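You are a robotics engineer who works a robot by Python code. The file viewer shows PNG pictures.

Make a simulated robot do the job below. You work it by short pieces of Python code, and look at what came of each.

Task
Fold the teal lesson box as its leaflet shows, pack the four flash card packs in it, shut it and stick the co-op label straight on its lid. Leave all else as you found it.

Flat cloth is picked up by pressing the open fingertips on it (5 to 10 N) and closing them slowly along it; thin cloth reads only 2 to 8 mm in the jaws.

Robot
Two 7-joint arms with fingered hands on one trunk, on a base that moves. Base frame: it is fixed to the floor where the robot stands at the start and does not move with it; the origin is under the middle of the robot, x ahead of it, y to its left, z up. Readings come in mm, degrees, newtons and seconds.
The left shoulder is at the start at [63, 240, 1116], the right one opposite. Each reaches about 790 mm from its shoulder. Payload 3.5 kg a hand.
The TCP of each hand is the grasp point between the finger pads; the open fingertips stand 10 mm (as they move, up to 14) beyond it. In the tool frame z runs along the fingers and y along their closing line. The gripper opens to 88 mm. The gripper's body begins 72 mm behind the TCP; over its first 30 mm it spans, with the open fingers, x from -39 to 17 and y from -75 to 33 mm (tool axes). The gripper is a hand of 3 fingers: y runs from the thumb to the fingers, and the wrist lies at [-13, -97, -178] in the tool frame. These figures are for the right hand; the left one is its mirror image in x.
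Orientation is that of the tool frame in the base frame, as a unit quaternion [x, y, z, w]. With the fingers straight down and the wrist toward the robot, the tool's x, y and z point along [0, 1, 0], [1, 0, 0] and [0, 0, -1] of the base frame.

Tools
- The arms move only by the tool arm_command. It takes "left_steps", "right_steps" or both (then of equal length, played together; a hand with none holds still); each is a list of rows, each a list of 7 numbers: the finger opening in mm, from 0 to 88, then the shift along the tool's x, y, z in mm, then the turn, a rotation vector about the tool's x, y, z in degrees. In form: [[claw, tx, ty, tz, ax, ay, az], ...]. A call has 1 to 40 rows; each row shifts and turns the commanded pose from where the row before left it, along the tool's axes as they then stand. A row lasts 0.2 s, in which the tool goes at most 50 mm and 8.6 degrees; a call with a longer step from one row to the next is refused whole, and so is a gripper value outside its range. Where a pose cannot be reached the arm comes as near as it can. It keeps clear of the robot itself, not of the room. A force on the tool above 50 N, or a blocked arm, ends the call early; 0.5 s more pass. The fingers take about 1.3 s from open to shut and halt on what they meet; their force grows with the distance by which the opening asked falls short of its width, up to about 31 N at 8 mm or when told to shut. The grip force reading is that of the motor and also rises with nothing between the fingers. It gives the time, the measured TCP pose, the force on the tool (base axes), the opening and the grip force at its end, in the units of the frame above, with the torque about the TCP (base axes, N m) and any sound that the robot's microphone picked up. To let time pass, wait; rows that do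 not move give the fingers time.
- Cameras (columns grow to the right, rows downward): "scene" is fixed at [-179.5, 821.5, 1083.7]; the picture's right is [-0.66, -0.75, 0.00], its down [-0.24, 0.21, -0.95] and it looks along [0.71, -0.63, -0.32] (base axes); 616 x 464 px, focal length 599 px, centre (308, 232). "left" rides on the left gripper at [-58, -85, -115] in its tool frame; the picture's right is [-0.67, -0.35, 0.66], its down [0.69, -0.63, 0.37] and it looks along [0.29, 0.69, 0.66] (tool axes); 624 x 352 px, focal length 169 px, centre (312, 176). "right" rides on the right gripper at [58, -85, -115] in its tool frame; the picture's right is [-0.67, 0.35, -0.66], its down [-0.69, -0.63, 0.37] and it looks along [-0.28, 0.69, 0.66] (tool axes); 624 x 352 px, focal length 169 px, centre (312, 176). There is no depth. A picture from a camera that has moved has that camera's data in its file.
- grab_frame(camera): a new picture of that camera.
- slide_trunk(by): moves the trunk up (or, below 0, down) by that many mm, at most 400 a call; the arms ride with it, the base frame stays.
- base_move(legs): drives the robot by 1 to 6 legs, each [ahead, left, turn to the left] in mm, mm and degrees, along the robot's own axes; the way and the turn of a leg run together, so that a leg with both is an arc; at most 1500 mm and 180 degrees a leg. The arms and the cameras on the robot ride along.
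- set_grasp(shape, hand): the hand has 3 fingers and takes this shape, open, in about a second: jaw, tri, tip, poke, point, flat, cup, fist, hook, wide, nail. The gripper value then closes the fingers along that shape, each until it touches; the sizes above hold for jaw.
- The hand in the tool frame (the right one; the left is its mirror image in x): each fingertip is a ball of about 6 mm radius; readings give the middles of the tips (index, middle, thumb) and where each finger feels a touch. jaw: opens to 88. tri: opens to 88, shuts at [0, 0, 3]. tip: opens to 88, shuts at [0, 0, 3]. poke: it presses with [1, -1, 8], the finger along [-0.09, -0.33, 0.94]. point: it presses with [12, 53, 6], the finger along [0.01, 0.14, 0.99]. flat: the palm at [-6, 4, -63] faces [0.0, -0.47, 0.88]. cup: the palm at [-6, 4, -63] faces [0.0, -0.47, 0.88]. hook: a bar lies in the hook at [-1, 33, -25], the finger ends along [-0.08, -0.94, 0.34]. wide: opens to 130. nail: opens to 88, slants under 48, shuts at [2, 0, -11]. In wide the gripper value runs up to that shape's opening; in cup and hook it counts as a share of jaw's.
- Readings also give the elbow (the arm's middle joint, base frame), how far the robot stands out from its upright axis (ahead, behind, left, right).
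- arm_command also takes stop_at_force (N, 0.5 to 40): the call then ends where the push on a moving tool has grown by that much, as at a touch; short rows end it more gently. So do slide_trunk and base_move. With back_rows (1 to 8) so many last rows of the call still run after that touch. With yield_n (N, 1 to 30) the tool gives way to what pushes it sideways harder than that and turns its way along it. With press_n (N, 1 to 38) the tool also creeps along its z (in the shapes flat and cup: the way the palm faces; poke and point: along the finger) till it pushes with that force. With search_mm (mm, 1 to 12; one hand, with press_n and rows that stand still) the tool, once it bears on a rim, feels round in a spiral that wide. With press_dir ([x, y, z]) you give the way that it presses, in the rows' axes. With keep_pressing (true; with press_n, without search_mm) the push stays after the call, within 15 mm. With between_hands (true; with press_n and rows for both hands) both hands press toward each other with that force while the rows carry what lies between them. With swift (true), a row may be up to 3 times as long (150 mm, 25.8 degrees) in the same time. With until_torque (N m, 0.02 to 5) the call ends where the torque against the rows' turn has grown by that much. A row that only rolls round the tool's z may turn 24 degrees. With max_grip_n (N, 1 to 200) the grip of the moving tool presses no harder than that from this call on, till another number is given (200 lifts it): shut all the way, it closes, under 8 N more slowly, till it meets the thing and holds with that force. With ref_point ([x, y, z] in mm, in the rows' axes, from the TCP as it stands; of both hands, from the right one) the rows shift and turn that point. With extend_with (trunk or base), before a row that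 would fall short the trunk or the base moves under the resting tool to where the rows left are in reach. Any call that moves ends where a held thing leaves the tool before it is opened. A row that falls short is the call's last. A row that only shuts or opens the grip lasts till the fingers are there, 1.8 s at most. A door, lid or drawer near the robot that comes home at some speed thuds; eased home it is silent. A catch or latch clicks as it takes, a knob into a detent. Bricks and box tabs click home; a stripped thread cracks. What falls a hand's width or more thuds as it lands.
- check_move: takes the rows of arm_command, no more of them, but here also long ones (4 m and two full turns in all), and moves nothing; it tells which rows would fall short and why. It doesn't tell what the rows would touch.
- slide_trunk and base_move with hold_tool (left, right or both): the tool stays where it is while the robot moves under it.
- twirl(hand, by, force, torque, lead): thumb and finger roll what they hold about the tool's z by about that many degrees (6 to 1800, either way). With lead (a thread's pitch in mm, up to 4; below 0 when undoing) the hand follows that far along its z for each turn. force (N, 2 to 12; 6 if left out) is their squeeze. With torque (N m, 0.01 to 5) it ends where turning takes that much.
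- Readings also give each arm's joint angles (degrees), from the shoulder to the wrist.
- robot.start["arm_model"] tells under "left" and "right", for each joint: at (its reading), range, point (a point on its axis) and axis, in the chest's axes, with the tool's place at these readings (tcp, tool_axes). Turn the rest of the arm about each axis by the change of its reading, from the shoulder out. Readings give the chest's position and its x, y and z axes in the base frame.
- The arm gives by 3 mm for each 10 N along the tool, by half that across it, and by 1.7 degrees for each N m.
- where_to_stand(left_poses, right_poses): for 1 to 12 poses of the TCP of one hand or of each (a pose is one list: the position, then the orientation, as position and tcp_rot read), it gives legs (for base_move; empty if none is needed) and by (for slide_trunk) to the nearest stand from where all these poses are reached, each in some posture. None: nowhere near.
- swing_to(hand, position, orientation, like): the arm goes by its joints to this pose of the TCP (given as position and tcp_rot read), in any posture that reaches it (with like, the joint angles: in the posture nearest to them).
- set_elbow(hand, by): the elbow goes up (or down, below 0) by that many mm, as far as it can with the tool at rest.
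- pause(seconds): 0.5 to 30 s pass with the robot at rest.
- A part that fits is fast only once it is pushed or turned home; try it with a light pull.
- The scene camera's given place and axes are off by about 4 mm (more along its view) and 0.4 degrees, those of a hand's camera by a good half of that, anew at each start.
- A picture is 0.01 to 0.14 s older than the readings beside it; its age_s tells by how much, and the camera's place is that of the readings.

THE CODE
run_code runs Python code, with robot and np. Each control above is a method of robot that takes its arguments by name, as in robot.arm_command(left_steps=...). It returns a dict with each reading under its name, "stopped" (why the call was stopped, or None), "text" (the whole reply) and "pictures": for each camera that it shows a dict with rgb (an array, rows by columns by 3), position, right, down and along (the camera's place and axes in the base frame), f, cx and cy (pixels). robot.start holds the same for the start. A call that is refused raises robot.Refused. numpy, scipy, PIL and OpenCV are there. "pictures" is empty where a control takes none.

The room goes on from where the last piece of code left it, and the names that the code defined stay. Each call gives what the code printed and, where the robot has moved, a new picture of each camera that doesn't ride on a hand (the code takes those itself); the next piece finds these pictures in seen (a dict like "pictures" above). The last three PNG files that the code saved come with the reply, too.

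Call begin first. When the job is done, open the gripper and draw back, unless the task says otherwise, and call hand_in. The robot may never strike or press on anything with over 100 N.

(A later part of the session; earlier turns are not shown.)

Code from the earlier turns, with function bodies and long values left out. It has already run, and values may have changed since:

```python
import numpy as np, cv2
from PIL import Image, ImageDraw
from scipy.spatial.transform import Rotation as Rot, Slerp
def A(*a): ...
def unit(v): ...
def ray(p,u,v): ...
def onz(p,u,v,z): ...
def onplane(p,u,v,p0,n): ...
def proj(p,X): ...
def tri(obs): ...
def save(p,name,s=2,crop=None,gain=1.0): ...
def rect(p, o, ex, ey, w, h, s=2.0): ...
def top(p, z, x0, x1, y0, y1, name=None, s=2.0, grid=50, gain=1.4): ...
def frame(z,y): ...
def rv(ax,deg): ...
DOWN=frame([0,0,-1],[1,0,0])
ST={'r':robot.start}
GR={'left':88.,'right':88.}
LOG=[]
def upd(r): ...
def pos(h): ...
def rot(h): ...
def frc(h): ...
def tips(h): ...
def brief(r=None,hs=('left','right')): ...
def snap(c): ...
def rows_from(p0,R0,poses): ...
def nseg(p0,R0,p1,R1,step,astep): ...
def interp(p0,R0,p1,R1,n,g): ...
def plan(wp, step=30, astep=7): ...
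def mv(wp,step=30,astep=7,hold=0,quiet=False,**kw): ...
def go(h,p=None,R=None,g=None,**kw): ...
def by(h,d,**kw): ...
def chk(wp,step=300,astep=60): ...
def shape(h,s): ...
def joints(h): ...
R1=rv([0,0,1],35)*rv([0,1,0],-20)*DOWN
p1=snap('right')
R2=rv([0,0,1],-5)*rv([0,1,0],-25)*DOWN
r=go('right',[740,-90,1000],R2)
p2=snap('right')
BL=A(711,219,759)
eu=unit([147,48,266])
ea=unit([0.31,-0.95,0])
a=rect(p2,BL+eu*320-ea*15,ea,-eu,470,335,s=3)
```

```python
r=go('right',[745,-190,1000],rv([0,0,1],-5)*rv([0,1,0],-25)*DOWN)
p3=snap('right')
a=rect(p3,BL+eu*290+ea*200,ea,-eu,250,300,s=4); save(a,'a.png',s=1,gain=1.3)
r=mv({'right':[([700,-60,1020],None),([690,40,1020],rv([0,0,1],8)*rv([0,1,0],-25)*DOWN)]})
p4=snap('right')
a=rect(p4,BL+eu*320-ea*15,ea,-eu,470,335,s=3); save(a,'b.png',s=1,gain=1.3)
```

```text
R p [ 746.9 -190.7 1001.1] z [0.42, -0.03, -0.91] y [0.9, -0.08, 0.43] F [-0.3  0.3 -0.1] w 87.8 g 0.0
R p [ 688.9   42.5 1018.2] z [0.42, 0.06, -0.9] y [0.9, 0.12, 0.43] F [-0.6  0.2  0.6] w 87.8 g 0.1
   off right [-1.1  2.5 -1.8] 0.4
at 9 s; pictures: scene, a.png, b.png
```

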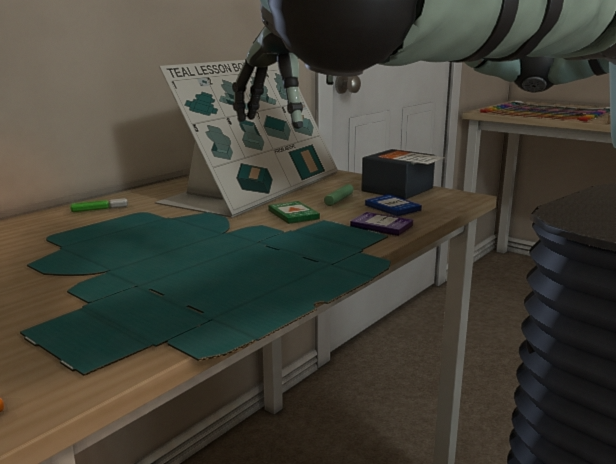

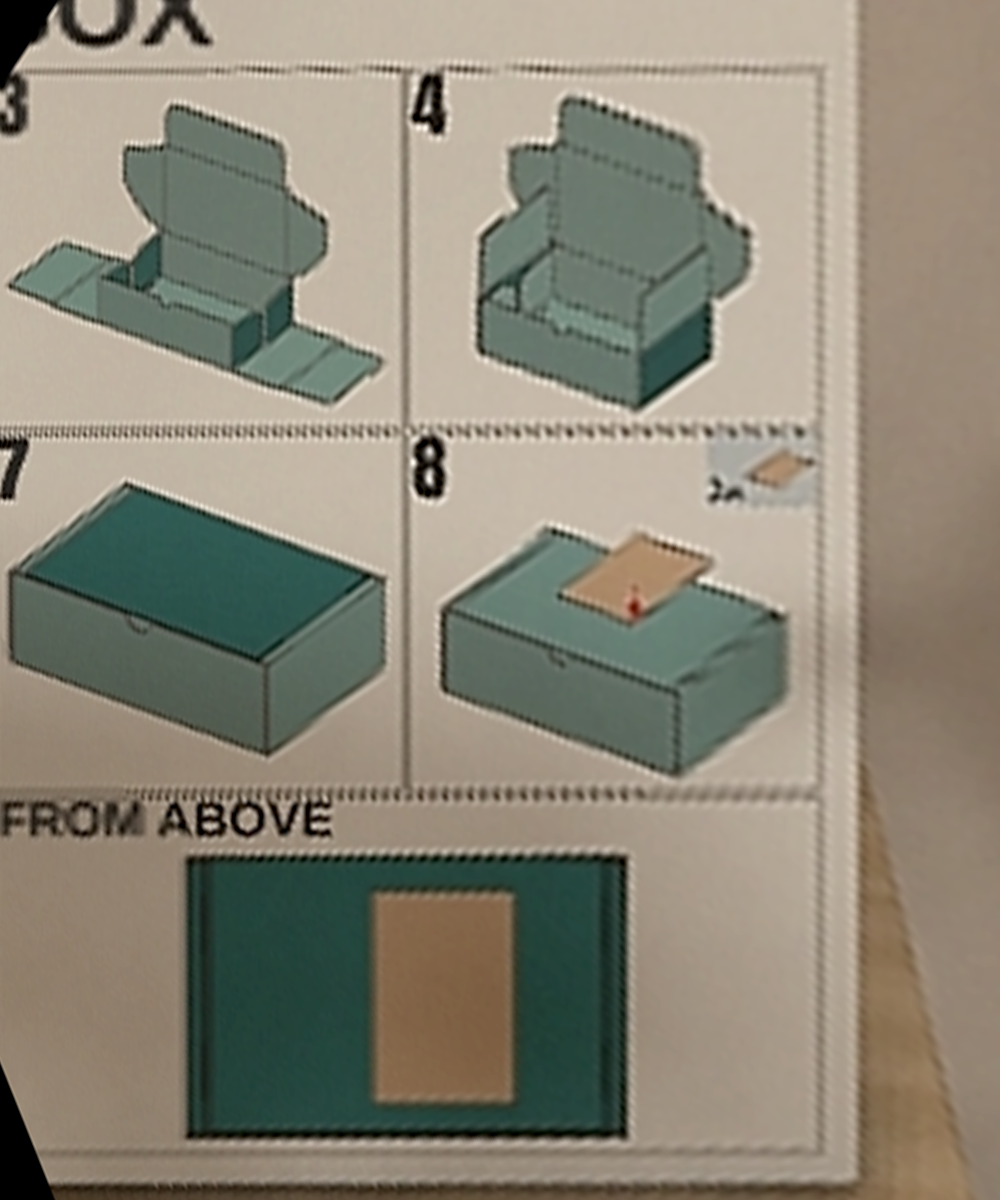

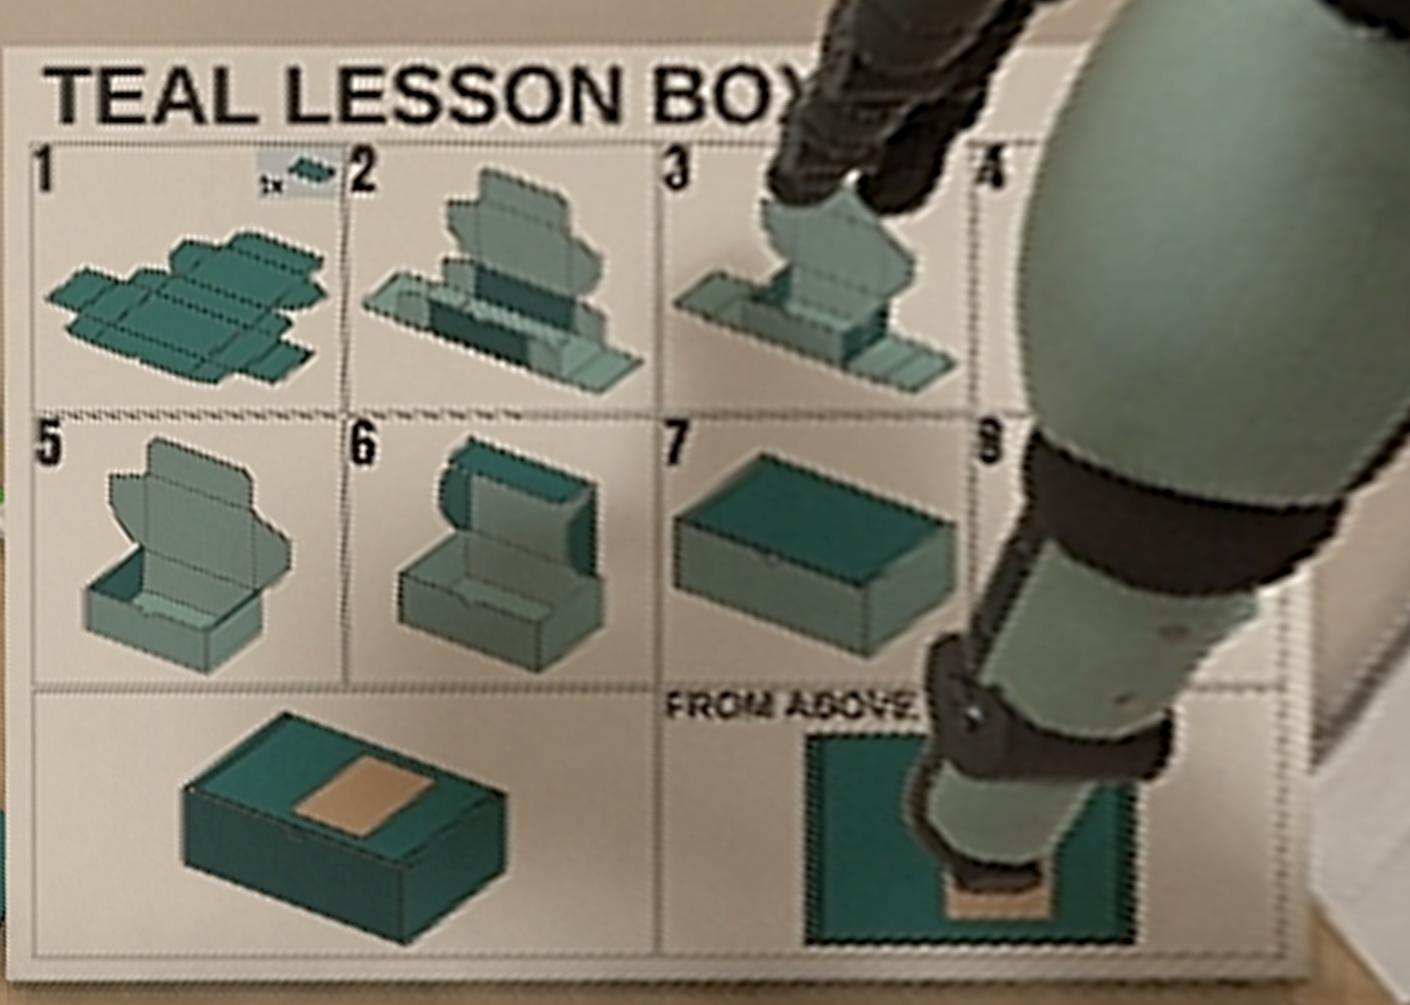

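```python
r=mv({'right':[([480,-120,1030],DOWN)],'left':[([420,380,1040],rv([0,0,1],10)*DOWN)]})
r=go('left',[400,520,1040],rv([0,0,1],25)*DOWN)
p5=snap('left'); save(p5,'a.png',gain=1.3)
top(p5,760,200,1000,100,1300,'b.png',s=1.1)
p6=snap('right'); save(p6,'c.png',gain=1.3)
```

```text
R p [ 480.4 -122.7 1033. ] z [-0.0, 0.0, -1.0] y [1.0, 0.0, -0.0] F [-0.4  0.4 -0.6] w 87.9 g 0.0
L p [ 416.4  379.2 1041.1] z [0.0, 0.0, -1.0] y [0.98, 0.17, 0.0] F [-0.1 -0.5 -0.5] w 87.7 g 0.0
   off right [ 0.4 -2.7  3. ] 0.3
   off left [-3.6 -0.8  1.1] 0.3
L p [ 399.7  518.6 1042.1] z [0.0, 0.0, -1.0] y [0.91, 0.42, 0.0] F [ 0.1 -0.6 -0.6] w 87.7 g 0.1
   off left [-0.3 -1.4  2.1] 0.1
at 14 s; pictures: scene, a.png, b.png, c.png
```

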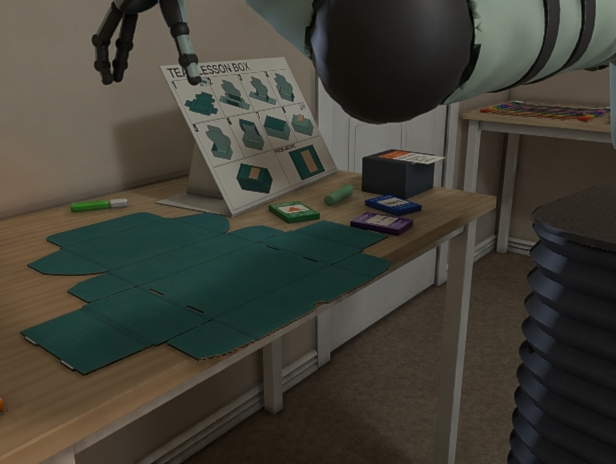

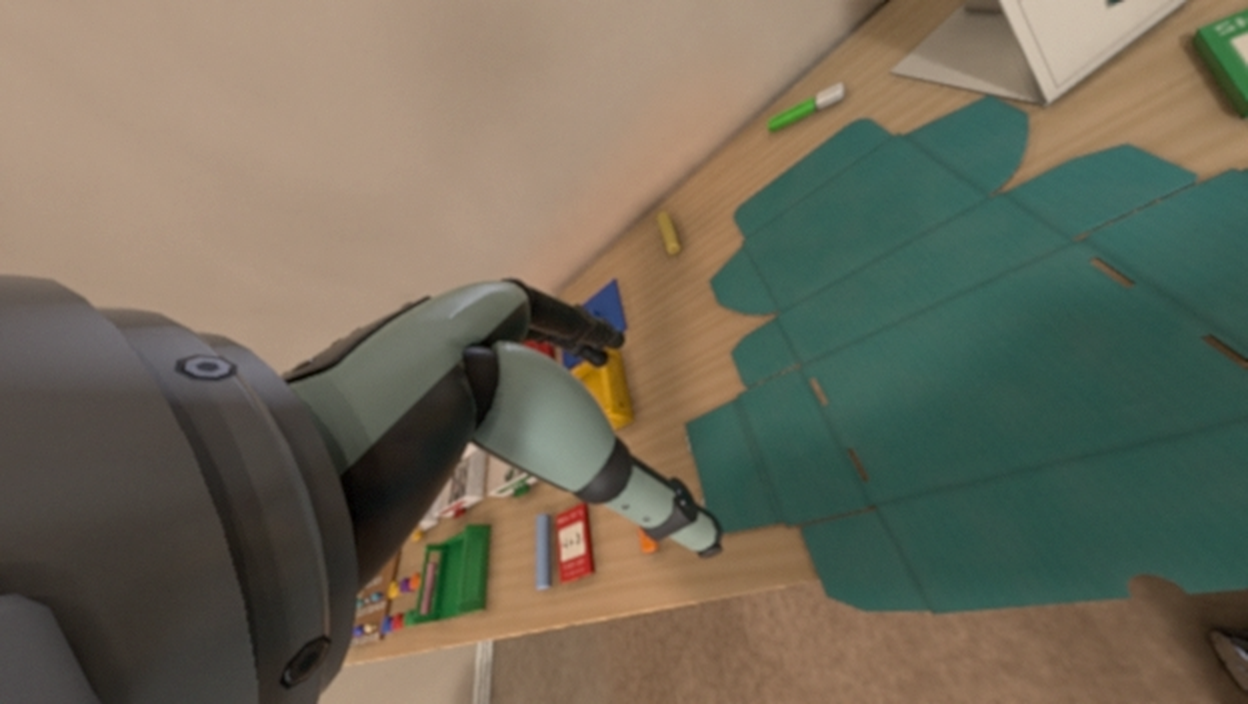

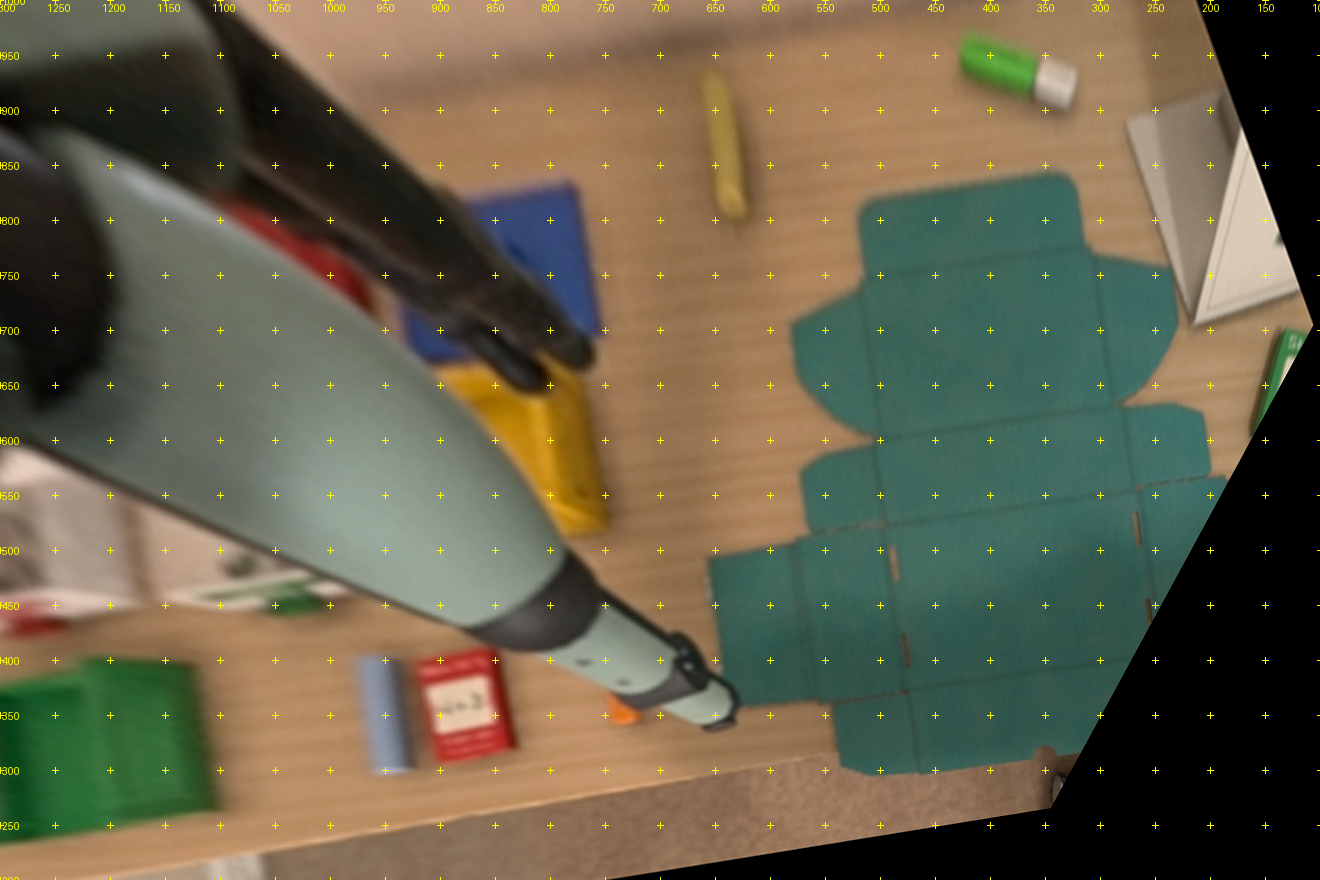

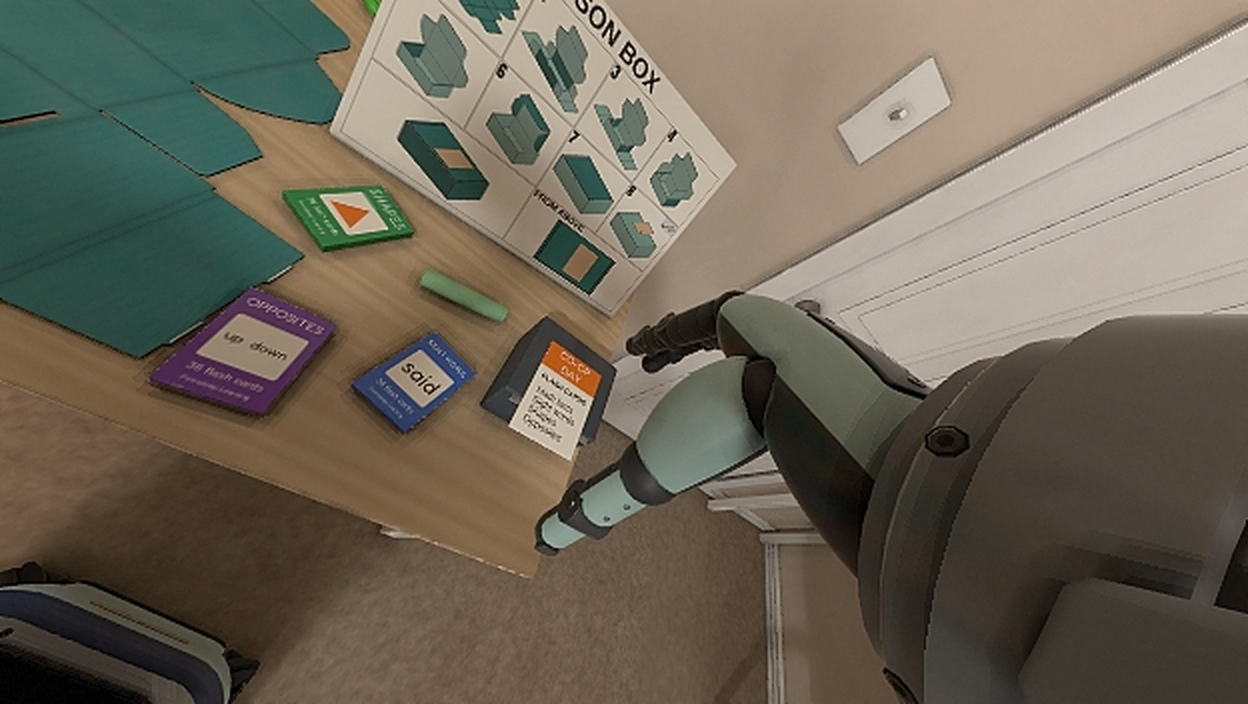

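```python
r=go('left',[420,300,1030],DOWN)
r=upd(robot.base_move(legs=[[0,315,0],[0,0,8]])); print(r['text'])
p7=snap('right'); save(p7,'a.png',gain=1.3)
top(p7,760,250,900,50,750,'b.png',s=1.7)
```

```text
L p [ 421.8  300.3 1028.5] z [-0.0, 0.0, -1.0] y [1.0, -0.0, -0.0] F [ 1.3 -0.1 -0.1] w 87.7 g 0.2
time_s: 18.9
left_position: [376.3, 665.5, 1029.8]
left_tcp_rot: [0.656, 0.754, -0.001, 0.0]
left_force: [-0.6, 0.8, 0.1]
left_moment: [-0.02, 0.01, 0.02]
left_gripper_width: 87.7
left_grasp_force: 0.0
left_shape: jaw
left_fingertips: [[-5.3, 48.5, 2.0], [9.3, 50.8, 3.2], [-0.4, -49.6, 0.9]]
left_joint angles: [5.3, 120.6, 13.1, 133.6, 100.4, -60.9, 78.0]
left_elbow: [40.2, 810.7, 1271.0]
right_position: [494.1, 255.2, 1032.2]
right_tcp_rot: [0.654, 0.756, -0.003, -0.001]
right_force: [0.2, -0.9, -0.1]
right_moment: [-0.01, 0.0, -0.03]
right_gripper_width: 87.9
right_grasp_force: 0.0
right_shape: jaw
right_fingertips: [[4.5, 49.2, 1.9], [-9.6, 49.8, 2.7], [-0.1, -50.3, 0.4]]
right_joint angles: [71.4, 44.8, -31.7, 123.9, 113.9, -150.9, 129.6]
right_elbow: [390.8, -15.2, 1056.8]
trunk travel left (down, up): [-201.0, 253.0]
robot x, y, heading: [-0.6, 307.4, 8.1]
stands out: [545.0, 245.0, 575.0, 448.0]
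chest position: [24.4, 313.9, 1122.9]
chest axes: [[0.9753, 0.1384, -0.1722], [-0.1407, 0.9901, -0.0013], [0.1703, 0.0255, 0.9851]]
at 19 s; pictures: scene, a.png, b.png
```

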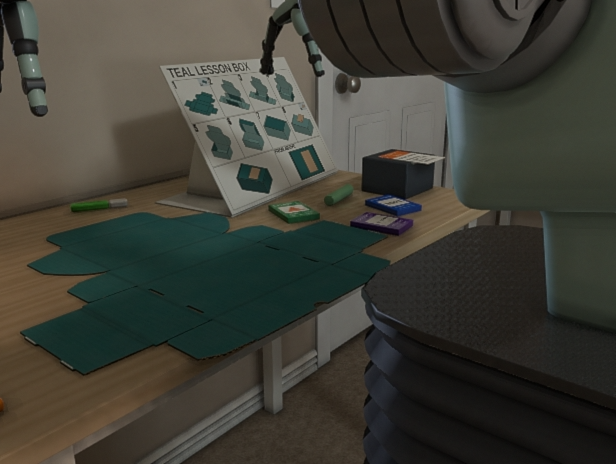

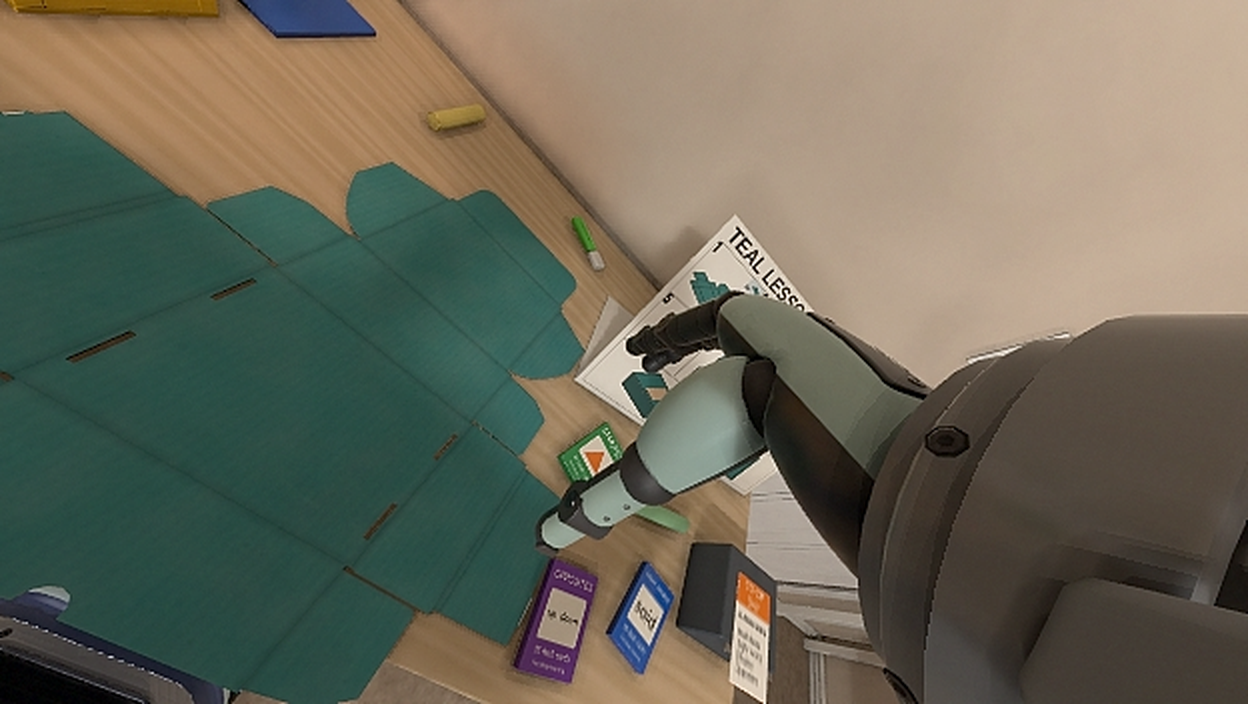

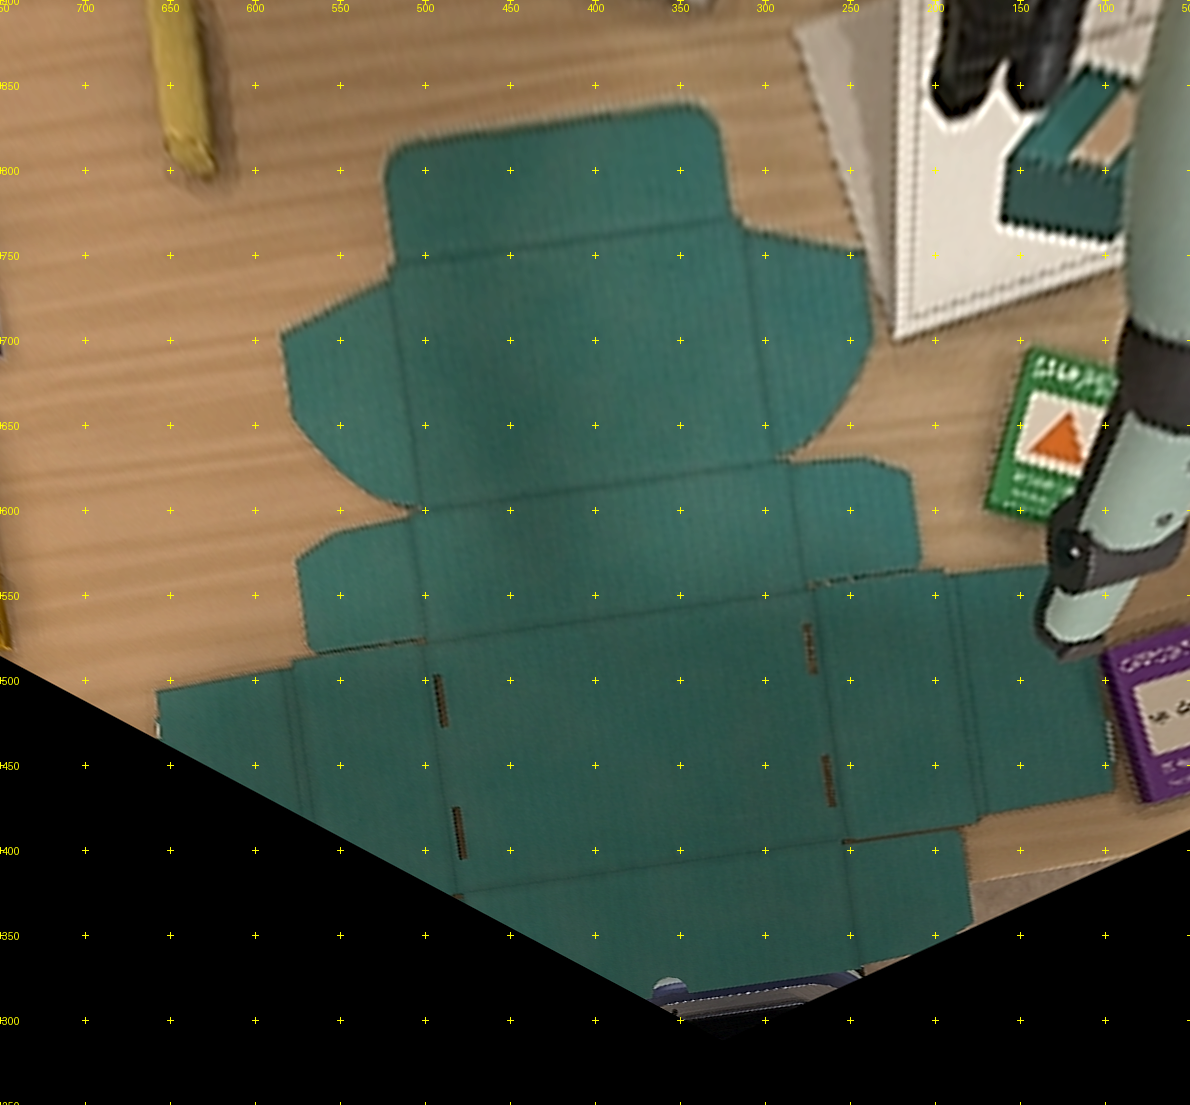

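```python
open('/workdir/lib3.py','w').write(r'''
WO=A(464,377,0); WR=rv([0,0,1],7.8); WI=WR.inv()
def toW(p): return WI.apply(np.array(p,float)-WO)
def toB(p): return WR.apply(np.array(p,float))+WO
def pos(h): return toW(ST['r'][h+'_position'])
def rot(h): return WI*Rot.from_quat(ST['r'][h+'_tcp_rot'])
def frc(h): return WI.apply(np.array(ST['r'][h+'_force'],float))
def camW(p):
    q=dict(p); q['position']=toW(p['position'])
    for k in ('right','down','along'): q[k]=WI.apply(np.array(p[k],float))
    return q
def snap(c):
    r=robot.grab_frame(camera=c); upd(r); return camW(r['pictures'][c])
def joints(h): print(h,ST['r'][h+'_joint angles'],'elbow',toW(ST['r'][h+'_elbow']))
def poseB(p,R): return [float(x) for x in toB(p)]+[float(x) for x in (WR*R).as_quat()]
def swing(h,p,R,like=None):
    q=poseB(p,R); kw={} if like is None else {'like':like}
    r=upd(robot.swing_to(hand=h,position=q[:3],orientation=q[3:],**kw)); brief(r,(h,)); joints(h); return r
def Z(a): return rv([0,0,1],a)
def Y(a): return rv([0,1,0],a)
def X(a): return rv([1,0,0],a)
''')
exec(open('/workdir/lib3.py').read())
brief()
for i in range(2):
    r=upd(robot.arm_command(right_steps=[[88,0,0,0,0,0,0]])); brief(r,('right',))
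r=go('right',[-20,-130,900],Z(20)*DOWN); joints('right')
p8=snap('right'); save(p8,'a.png',gain=1.3)
top(p8,760,-180,400,-320,320,'b.png',s=2)
```

```text
L p [ -47.7  297.7 1029.8] z [-0.0, -0.0, -1.0] y [1.0, 0.0, -0.0] F [-0.5  0.9  0.1] w 87.7 g 0.0
R p [  13.3 -124.8 1032.2] z [-0.01, -0.0, -1.0] y [1.0, 0.01, -0.01] F [ 0.1 -0.9 -0.1] w 87.9 g 0.0
R p [  11.1 -126.7 1031.2] z [-0.01, 0.0, -1.0] y [1.0, 0.01, -0.01] F [ 0.2 -0.4 -0.7] w 87.9 g 0.0
R p [  11.1 -126.4 1031.2] z [-0.01, 0.0, -1.0] y [1.0, 0.01, -0.01] F [ 0.1 -0.1 -0.2] w 87.9 g 0.1
R p [ -20.3 -128.4  900.9] z [-0.0, -0.01, -1.0] y [0.94, 0.34, -0.0] F [-0.1  0.1 -0.3] w 87.9 g 0.1
right [42.4, 39.3, -28.1, 131.0, 76.7, -121.0, 82.2] elbow [-209.7 -394.   936.8]
at 21 s; pictures: scene, a.png, b.png
```

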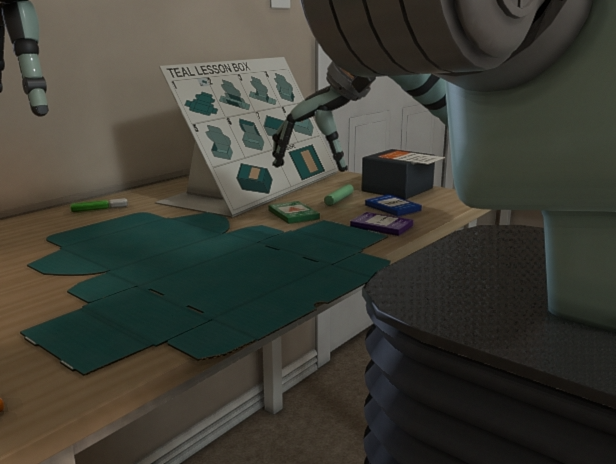

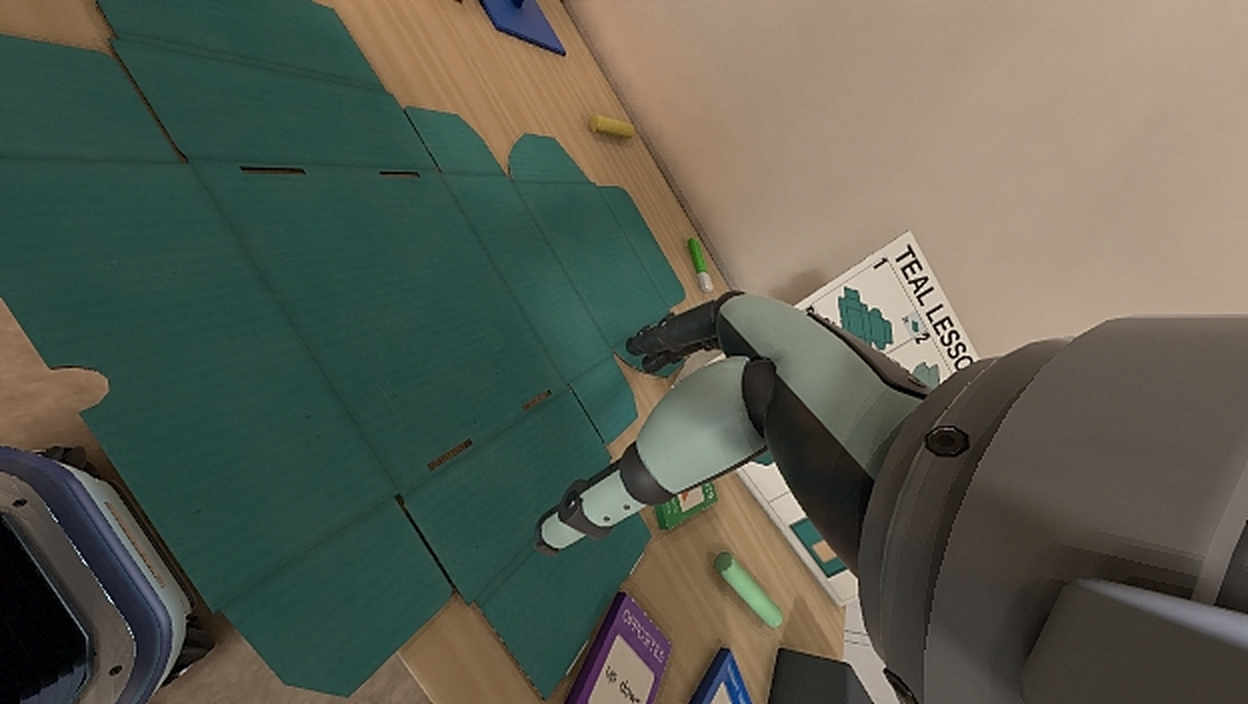

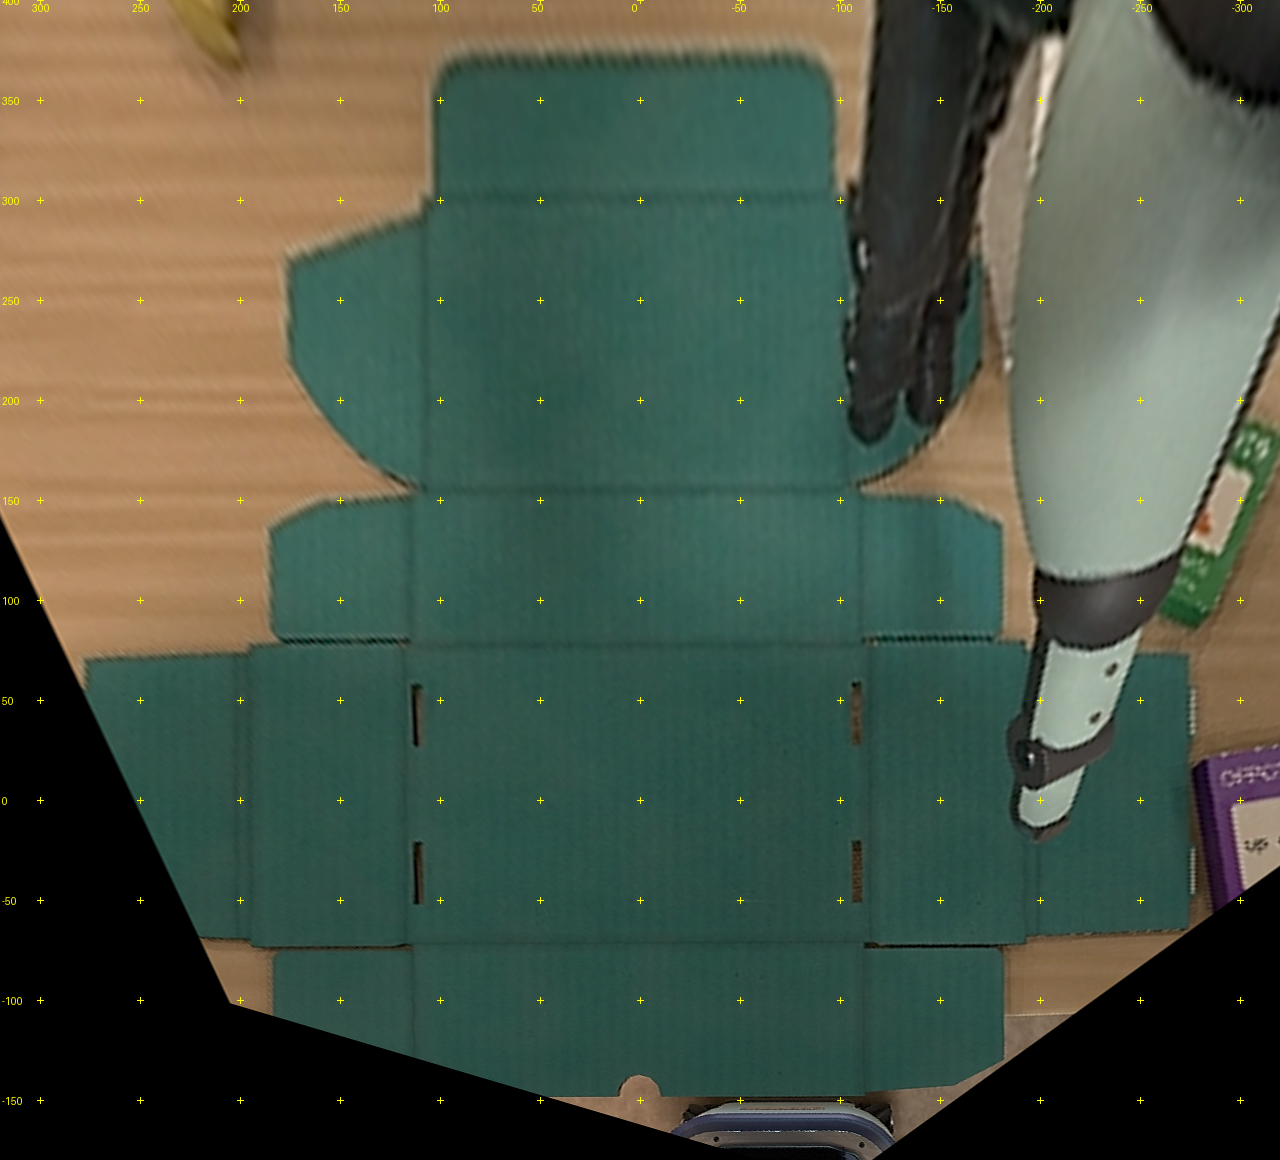

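```python
acc=np.mean([snap('scene')['rgb'].astype(float) for i in range(6)],0).astype(np.uint8)
save(acc,'a.png',s=5,crop=(10,200,270,385),gain=2.0)
ims=[]
for s,g in (('nail',45),('nail',0),('point',None),('poke',None),('hook',None),('flat',None)):
    shape('right',s)
    if g is not None: go('right',g=g,quiet=True,hold=1)
    print(s,ST['r']['right_gripper_width'],ST['r']['right_fingertips'])
    a=snap('scene')['rgb']; b=snap('right')['rgb']
    ims.append((save(a,'t.png',s=3,crop=(240,70,380,190),gain=1.8),save(b,'t.png',s=2,crop=(210,110,420,290),gain=1.6)))
W=Image.new('RGB',(1260,720));W2=Image.new('RGB',(1260,720))
for i,(a,b) in enumerate(ims): W.paste(a,((i%3)*420,(i//3)*360)); W2.paste(b,((i%3)*420,(i//3)*360))
import os; os.remove('t.png')
W.save('b.png'); W2.save('c.png')
```

```text
nail 45.1 [[-0.2, 28.0, -10.7], [-6.9, -2.9, -39.0], [-0.1, -28.7, -10.6]]
nail 0.1 [[2.8, 1.7, -11.3], [-7.0, -3.6, -41.2], [2.2, -4.7, -11.8]]
point 0.1 [[11.7, 56.4, -1.7], [-8.9, -7.4, -44.0], [15.7, 28.0, -23.6]]
poke 0.1 [[0.8, 5.0, 4.5], [-8.2, -3.0, -35.2], [9.9, 2.5, -32.6]]
hook 39.9 [[7.5, 29.0, -13.5], [-8.9, 32.2, -8.9], [42.4, 41.9, -36.5]]
flat 80.4 [[9.5, 79.7, -18.2], [-8.6, 85.1, -12.3], [34.4, 46.7, -38.8]]
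at 36 s; pictures: scene, a.png, b.png, c.png
```

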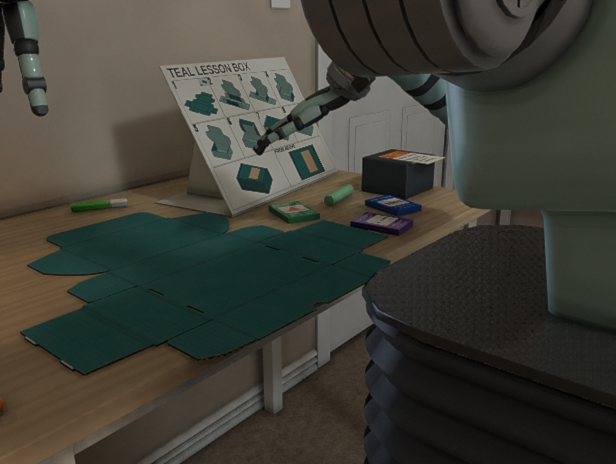

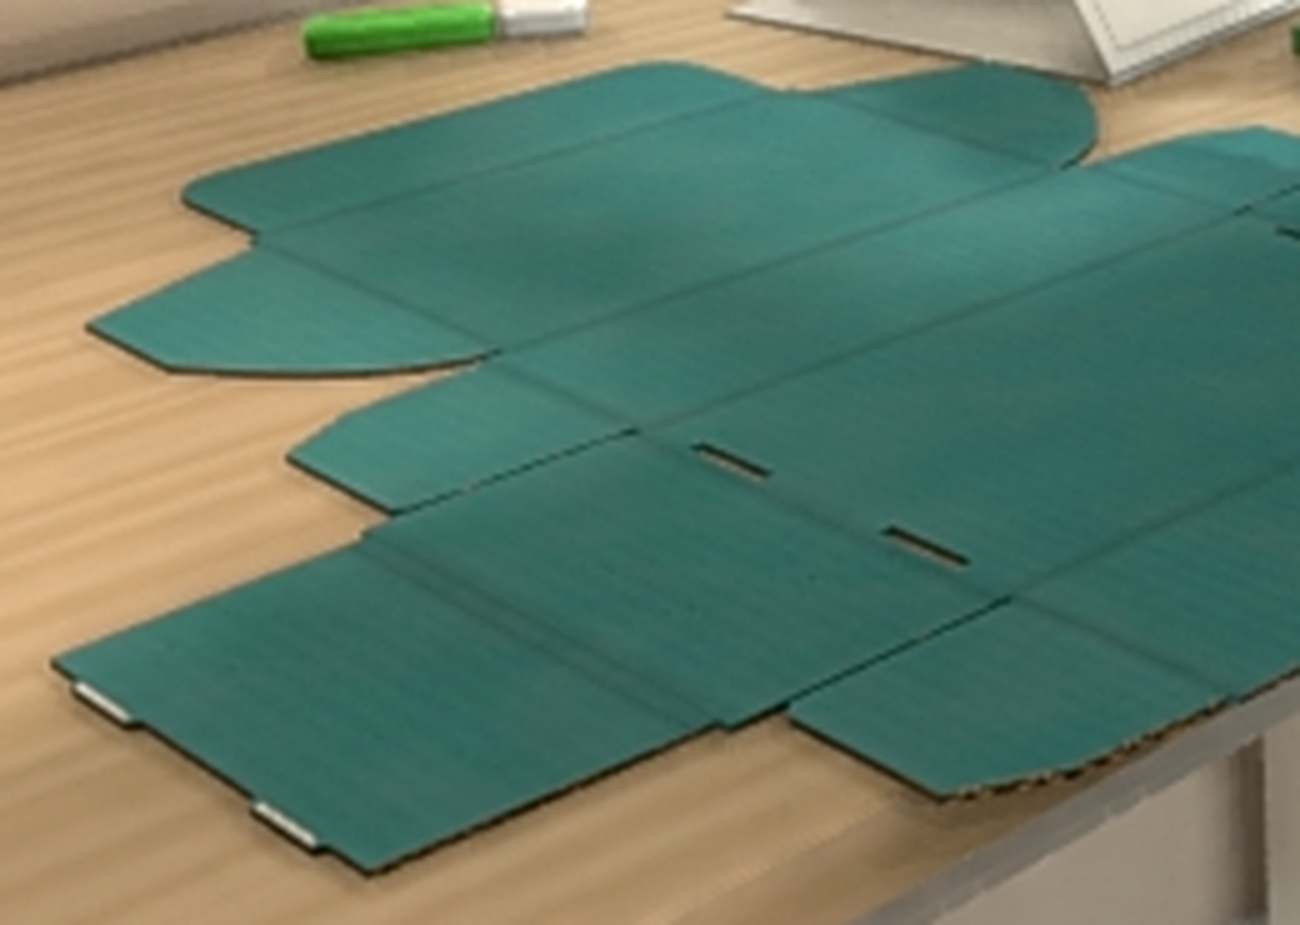

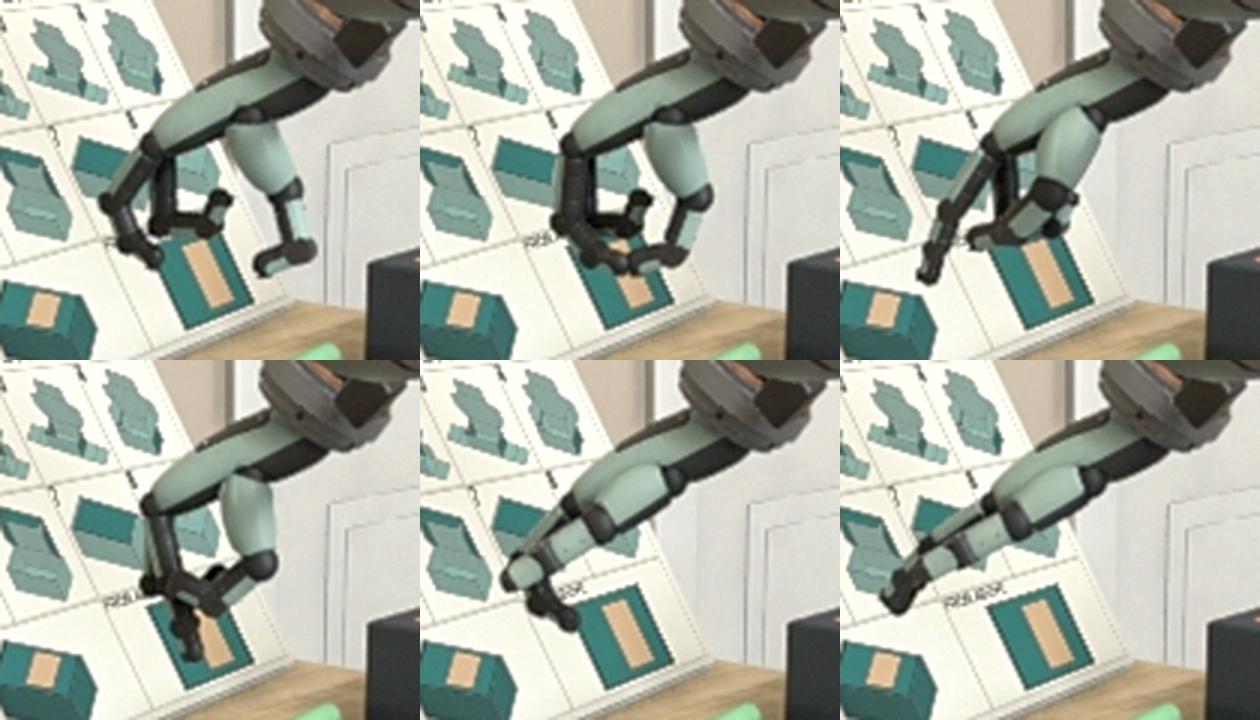

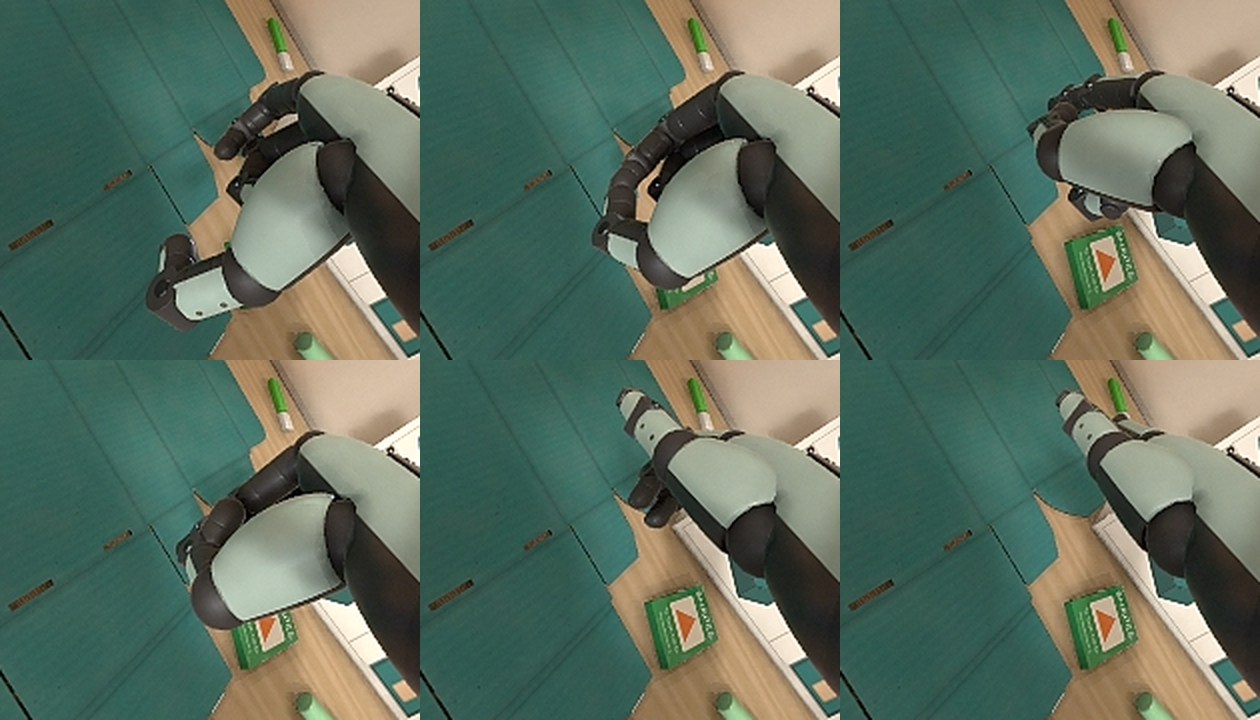

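```python
def at(X_,R,tip): return np.array(X_,float)-R.apply(np.array(tip,float))
PT={'right':A(11.7,56.4,-1.7),'left':A(-11.7,56.4,-1.7)}
shape('right','point')
RF=Z(45)*Y(-40)*DOWN
RLh=Z(-65)*DOWN
chk({'right':[(at([-175,-60,850],RF,PT['right']),RF),(at([-175,-50,738],RF,PT['right']),RF),(at([-138,-40,738],RF,PT['right']),RF)]})
chk({'left':[([15,45,900],RLh),([15,45,768],RLh)]})
```

```text
right hand would fall short: row 1, 2 (row 1: joint 4 at its end (1 is at the shoulder); short by 133.0 mm and 32.0 degrees; another posture of the arm reaches the last pose; with extend_with the robot looks for a place from which the rows are in reach)
right fingertips at the last pose, as now bent (base frame): [[335.0, 316.0, 735.0], [306.0, 245.0, 732.0], [312.0, 291.0, 736.0]]
left hand would fall short: row 2, 3 (row 2: joint 1, 2 at its end (1 is at the shoulder); short by 87.0 mm and 19.0 degrees; another posture of the arm reaches the last pose; with extend_with the robot looks for a place from which the rows are in reach)
left fingertips at the last pose, as now bent (base frame): [[495.0, 380.0, 766.0], [507.0, 386.0, 765.0], [445.0, 466.0, 767.0]]
at 36 s; pictures: scene
```

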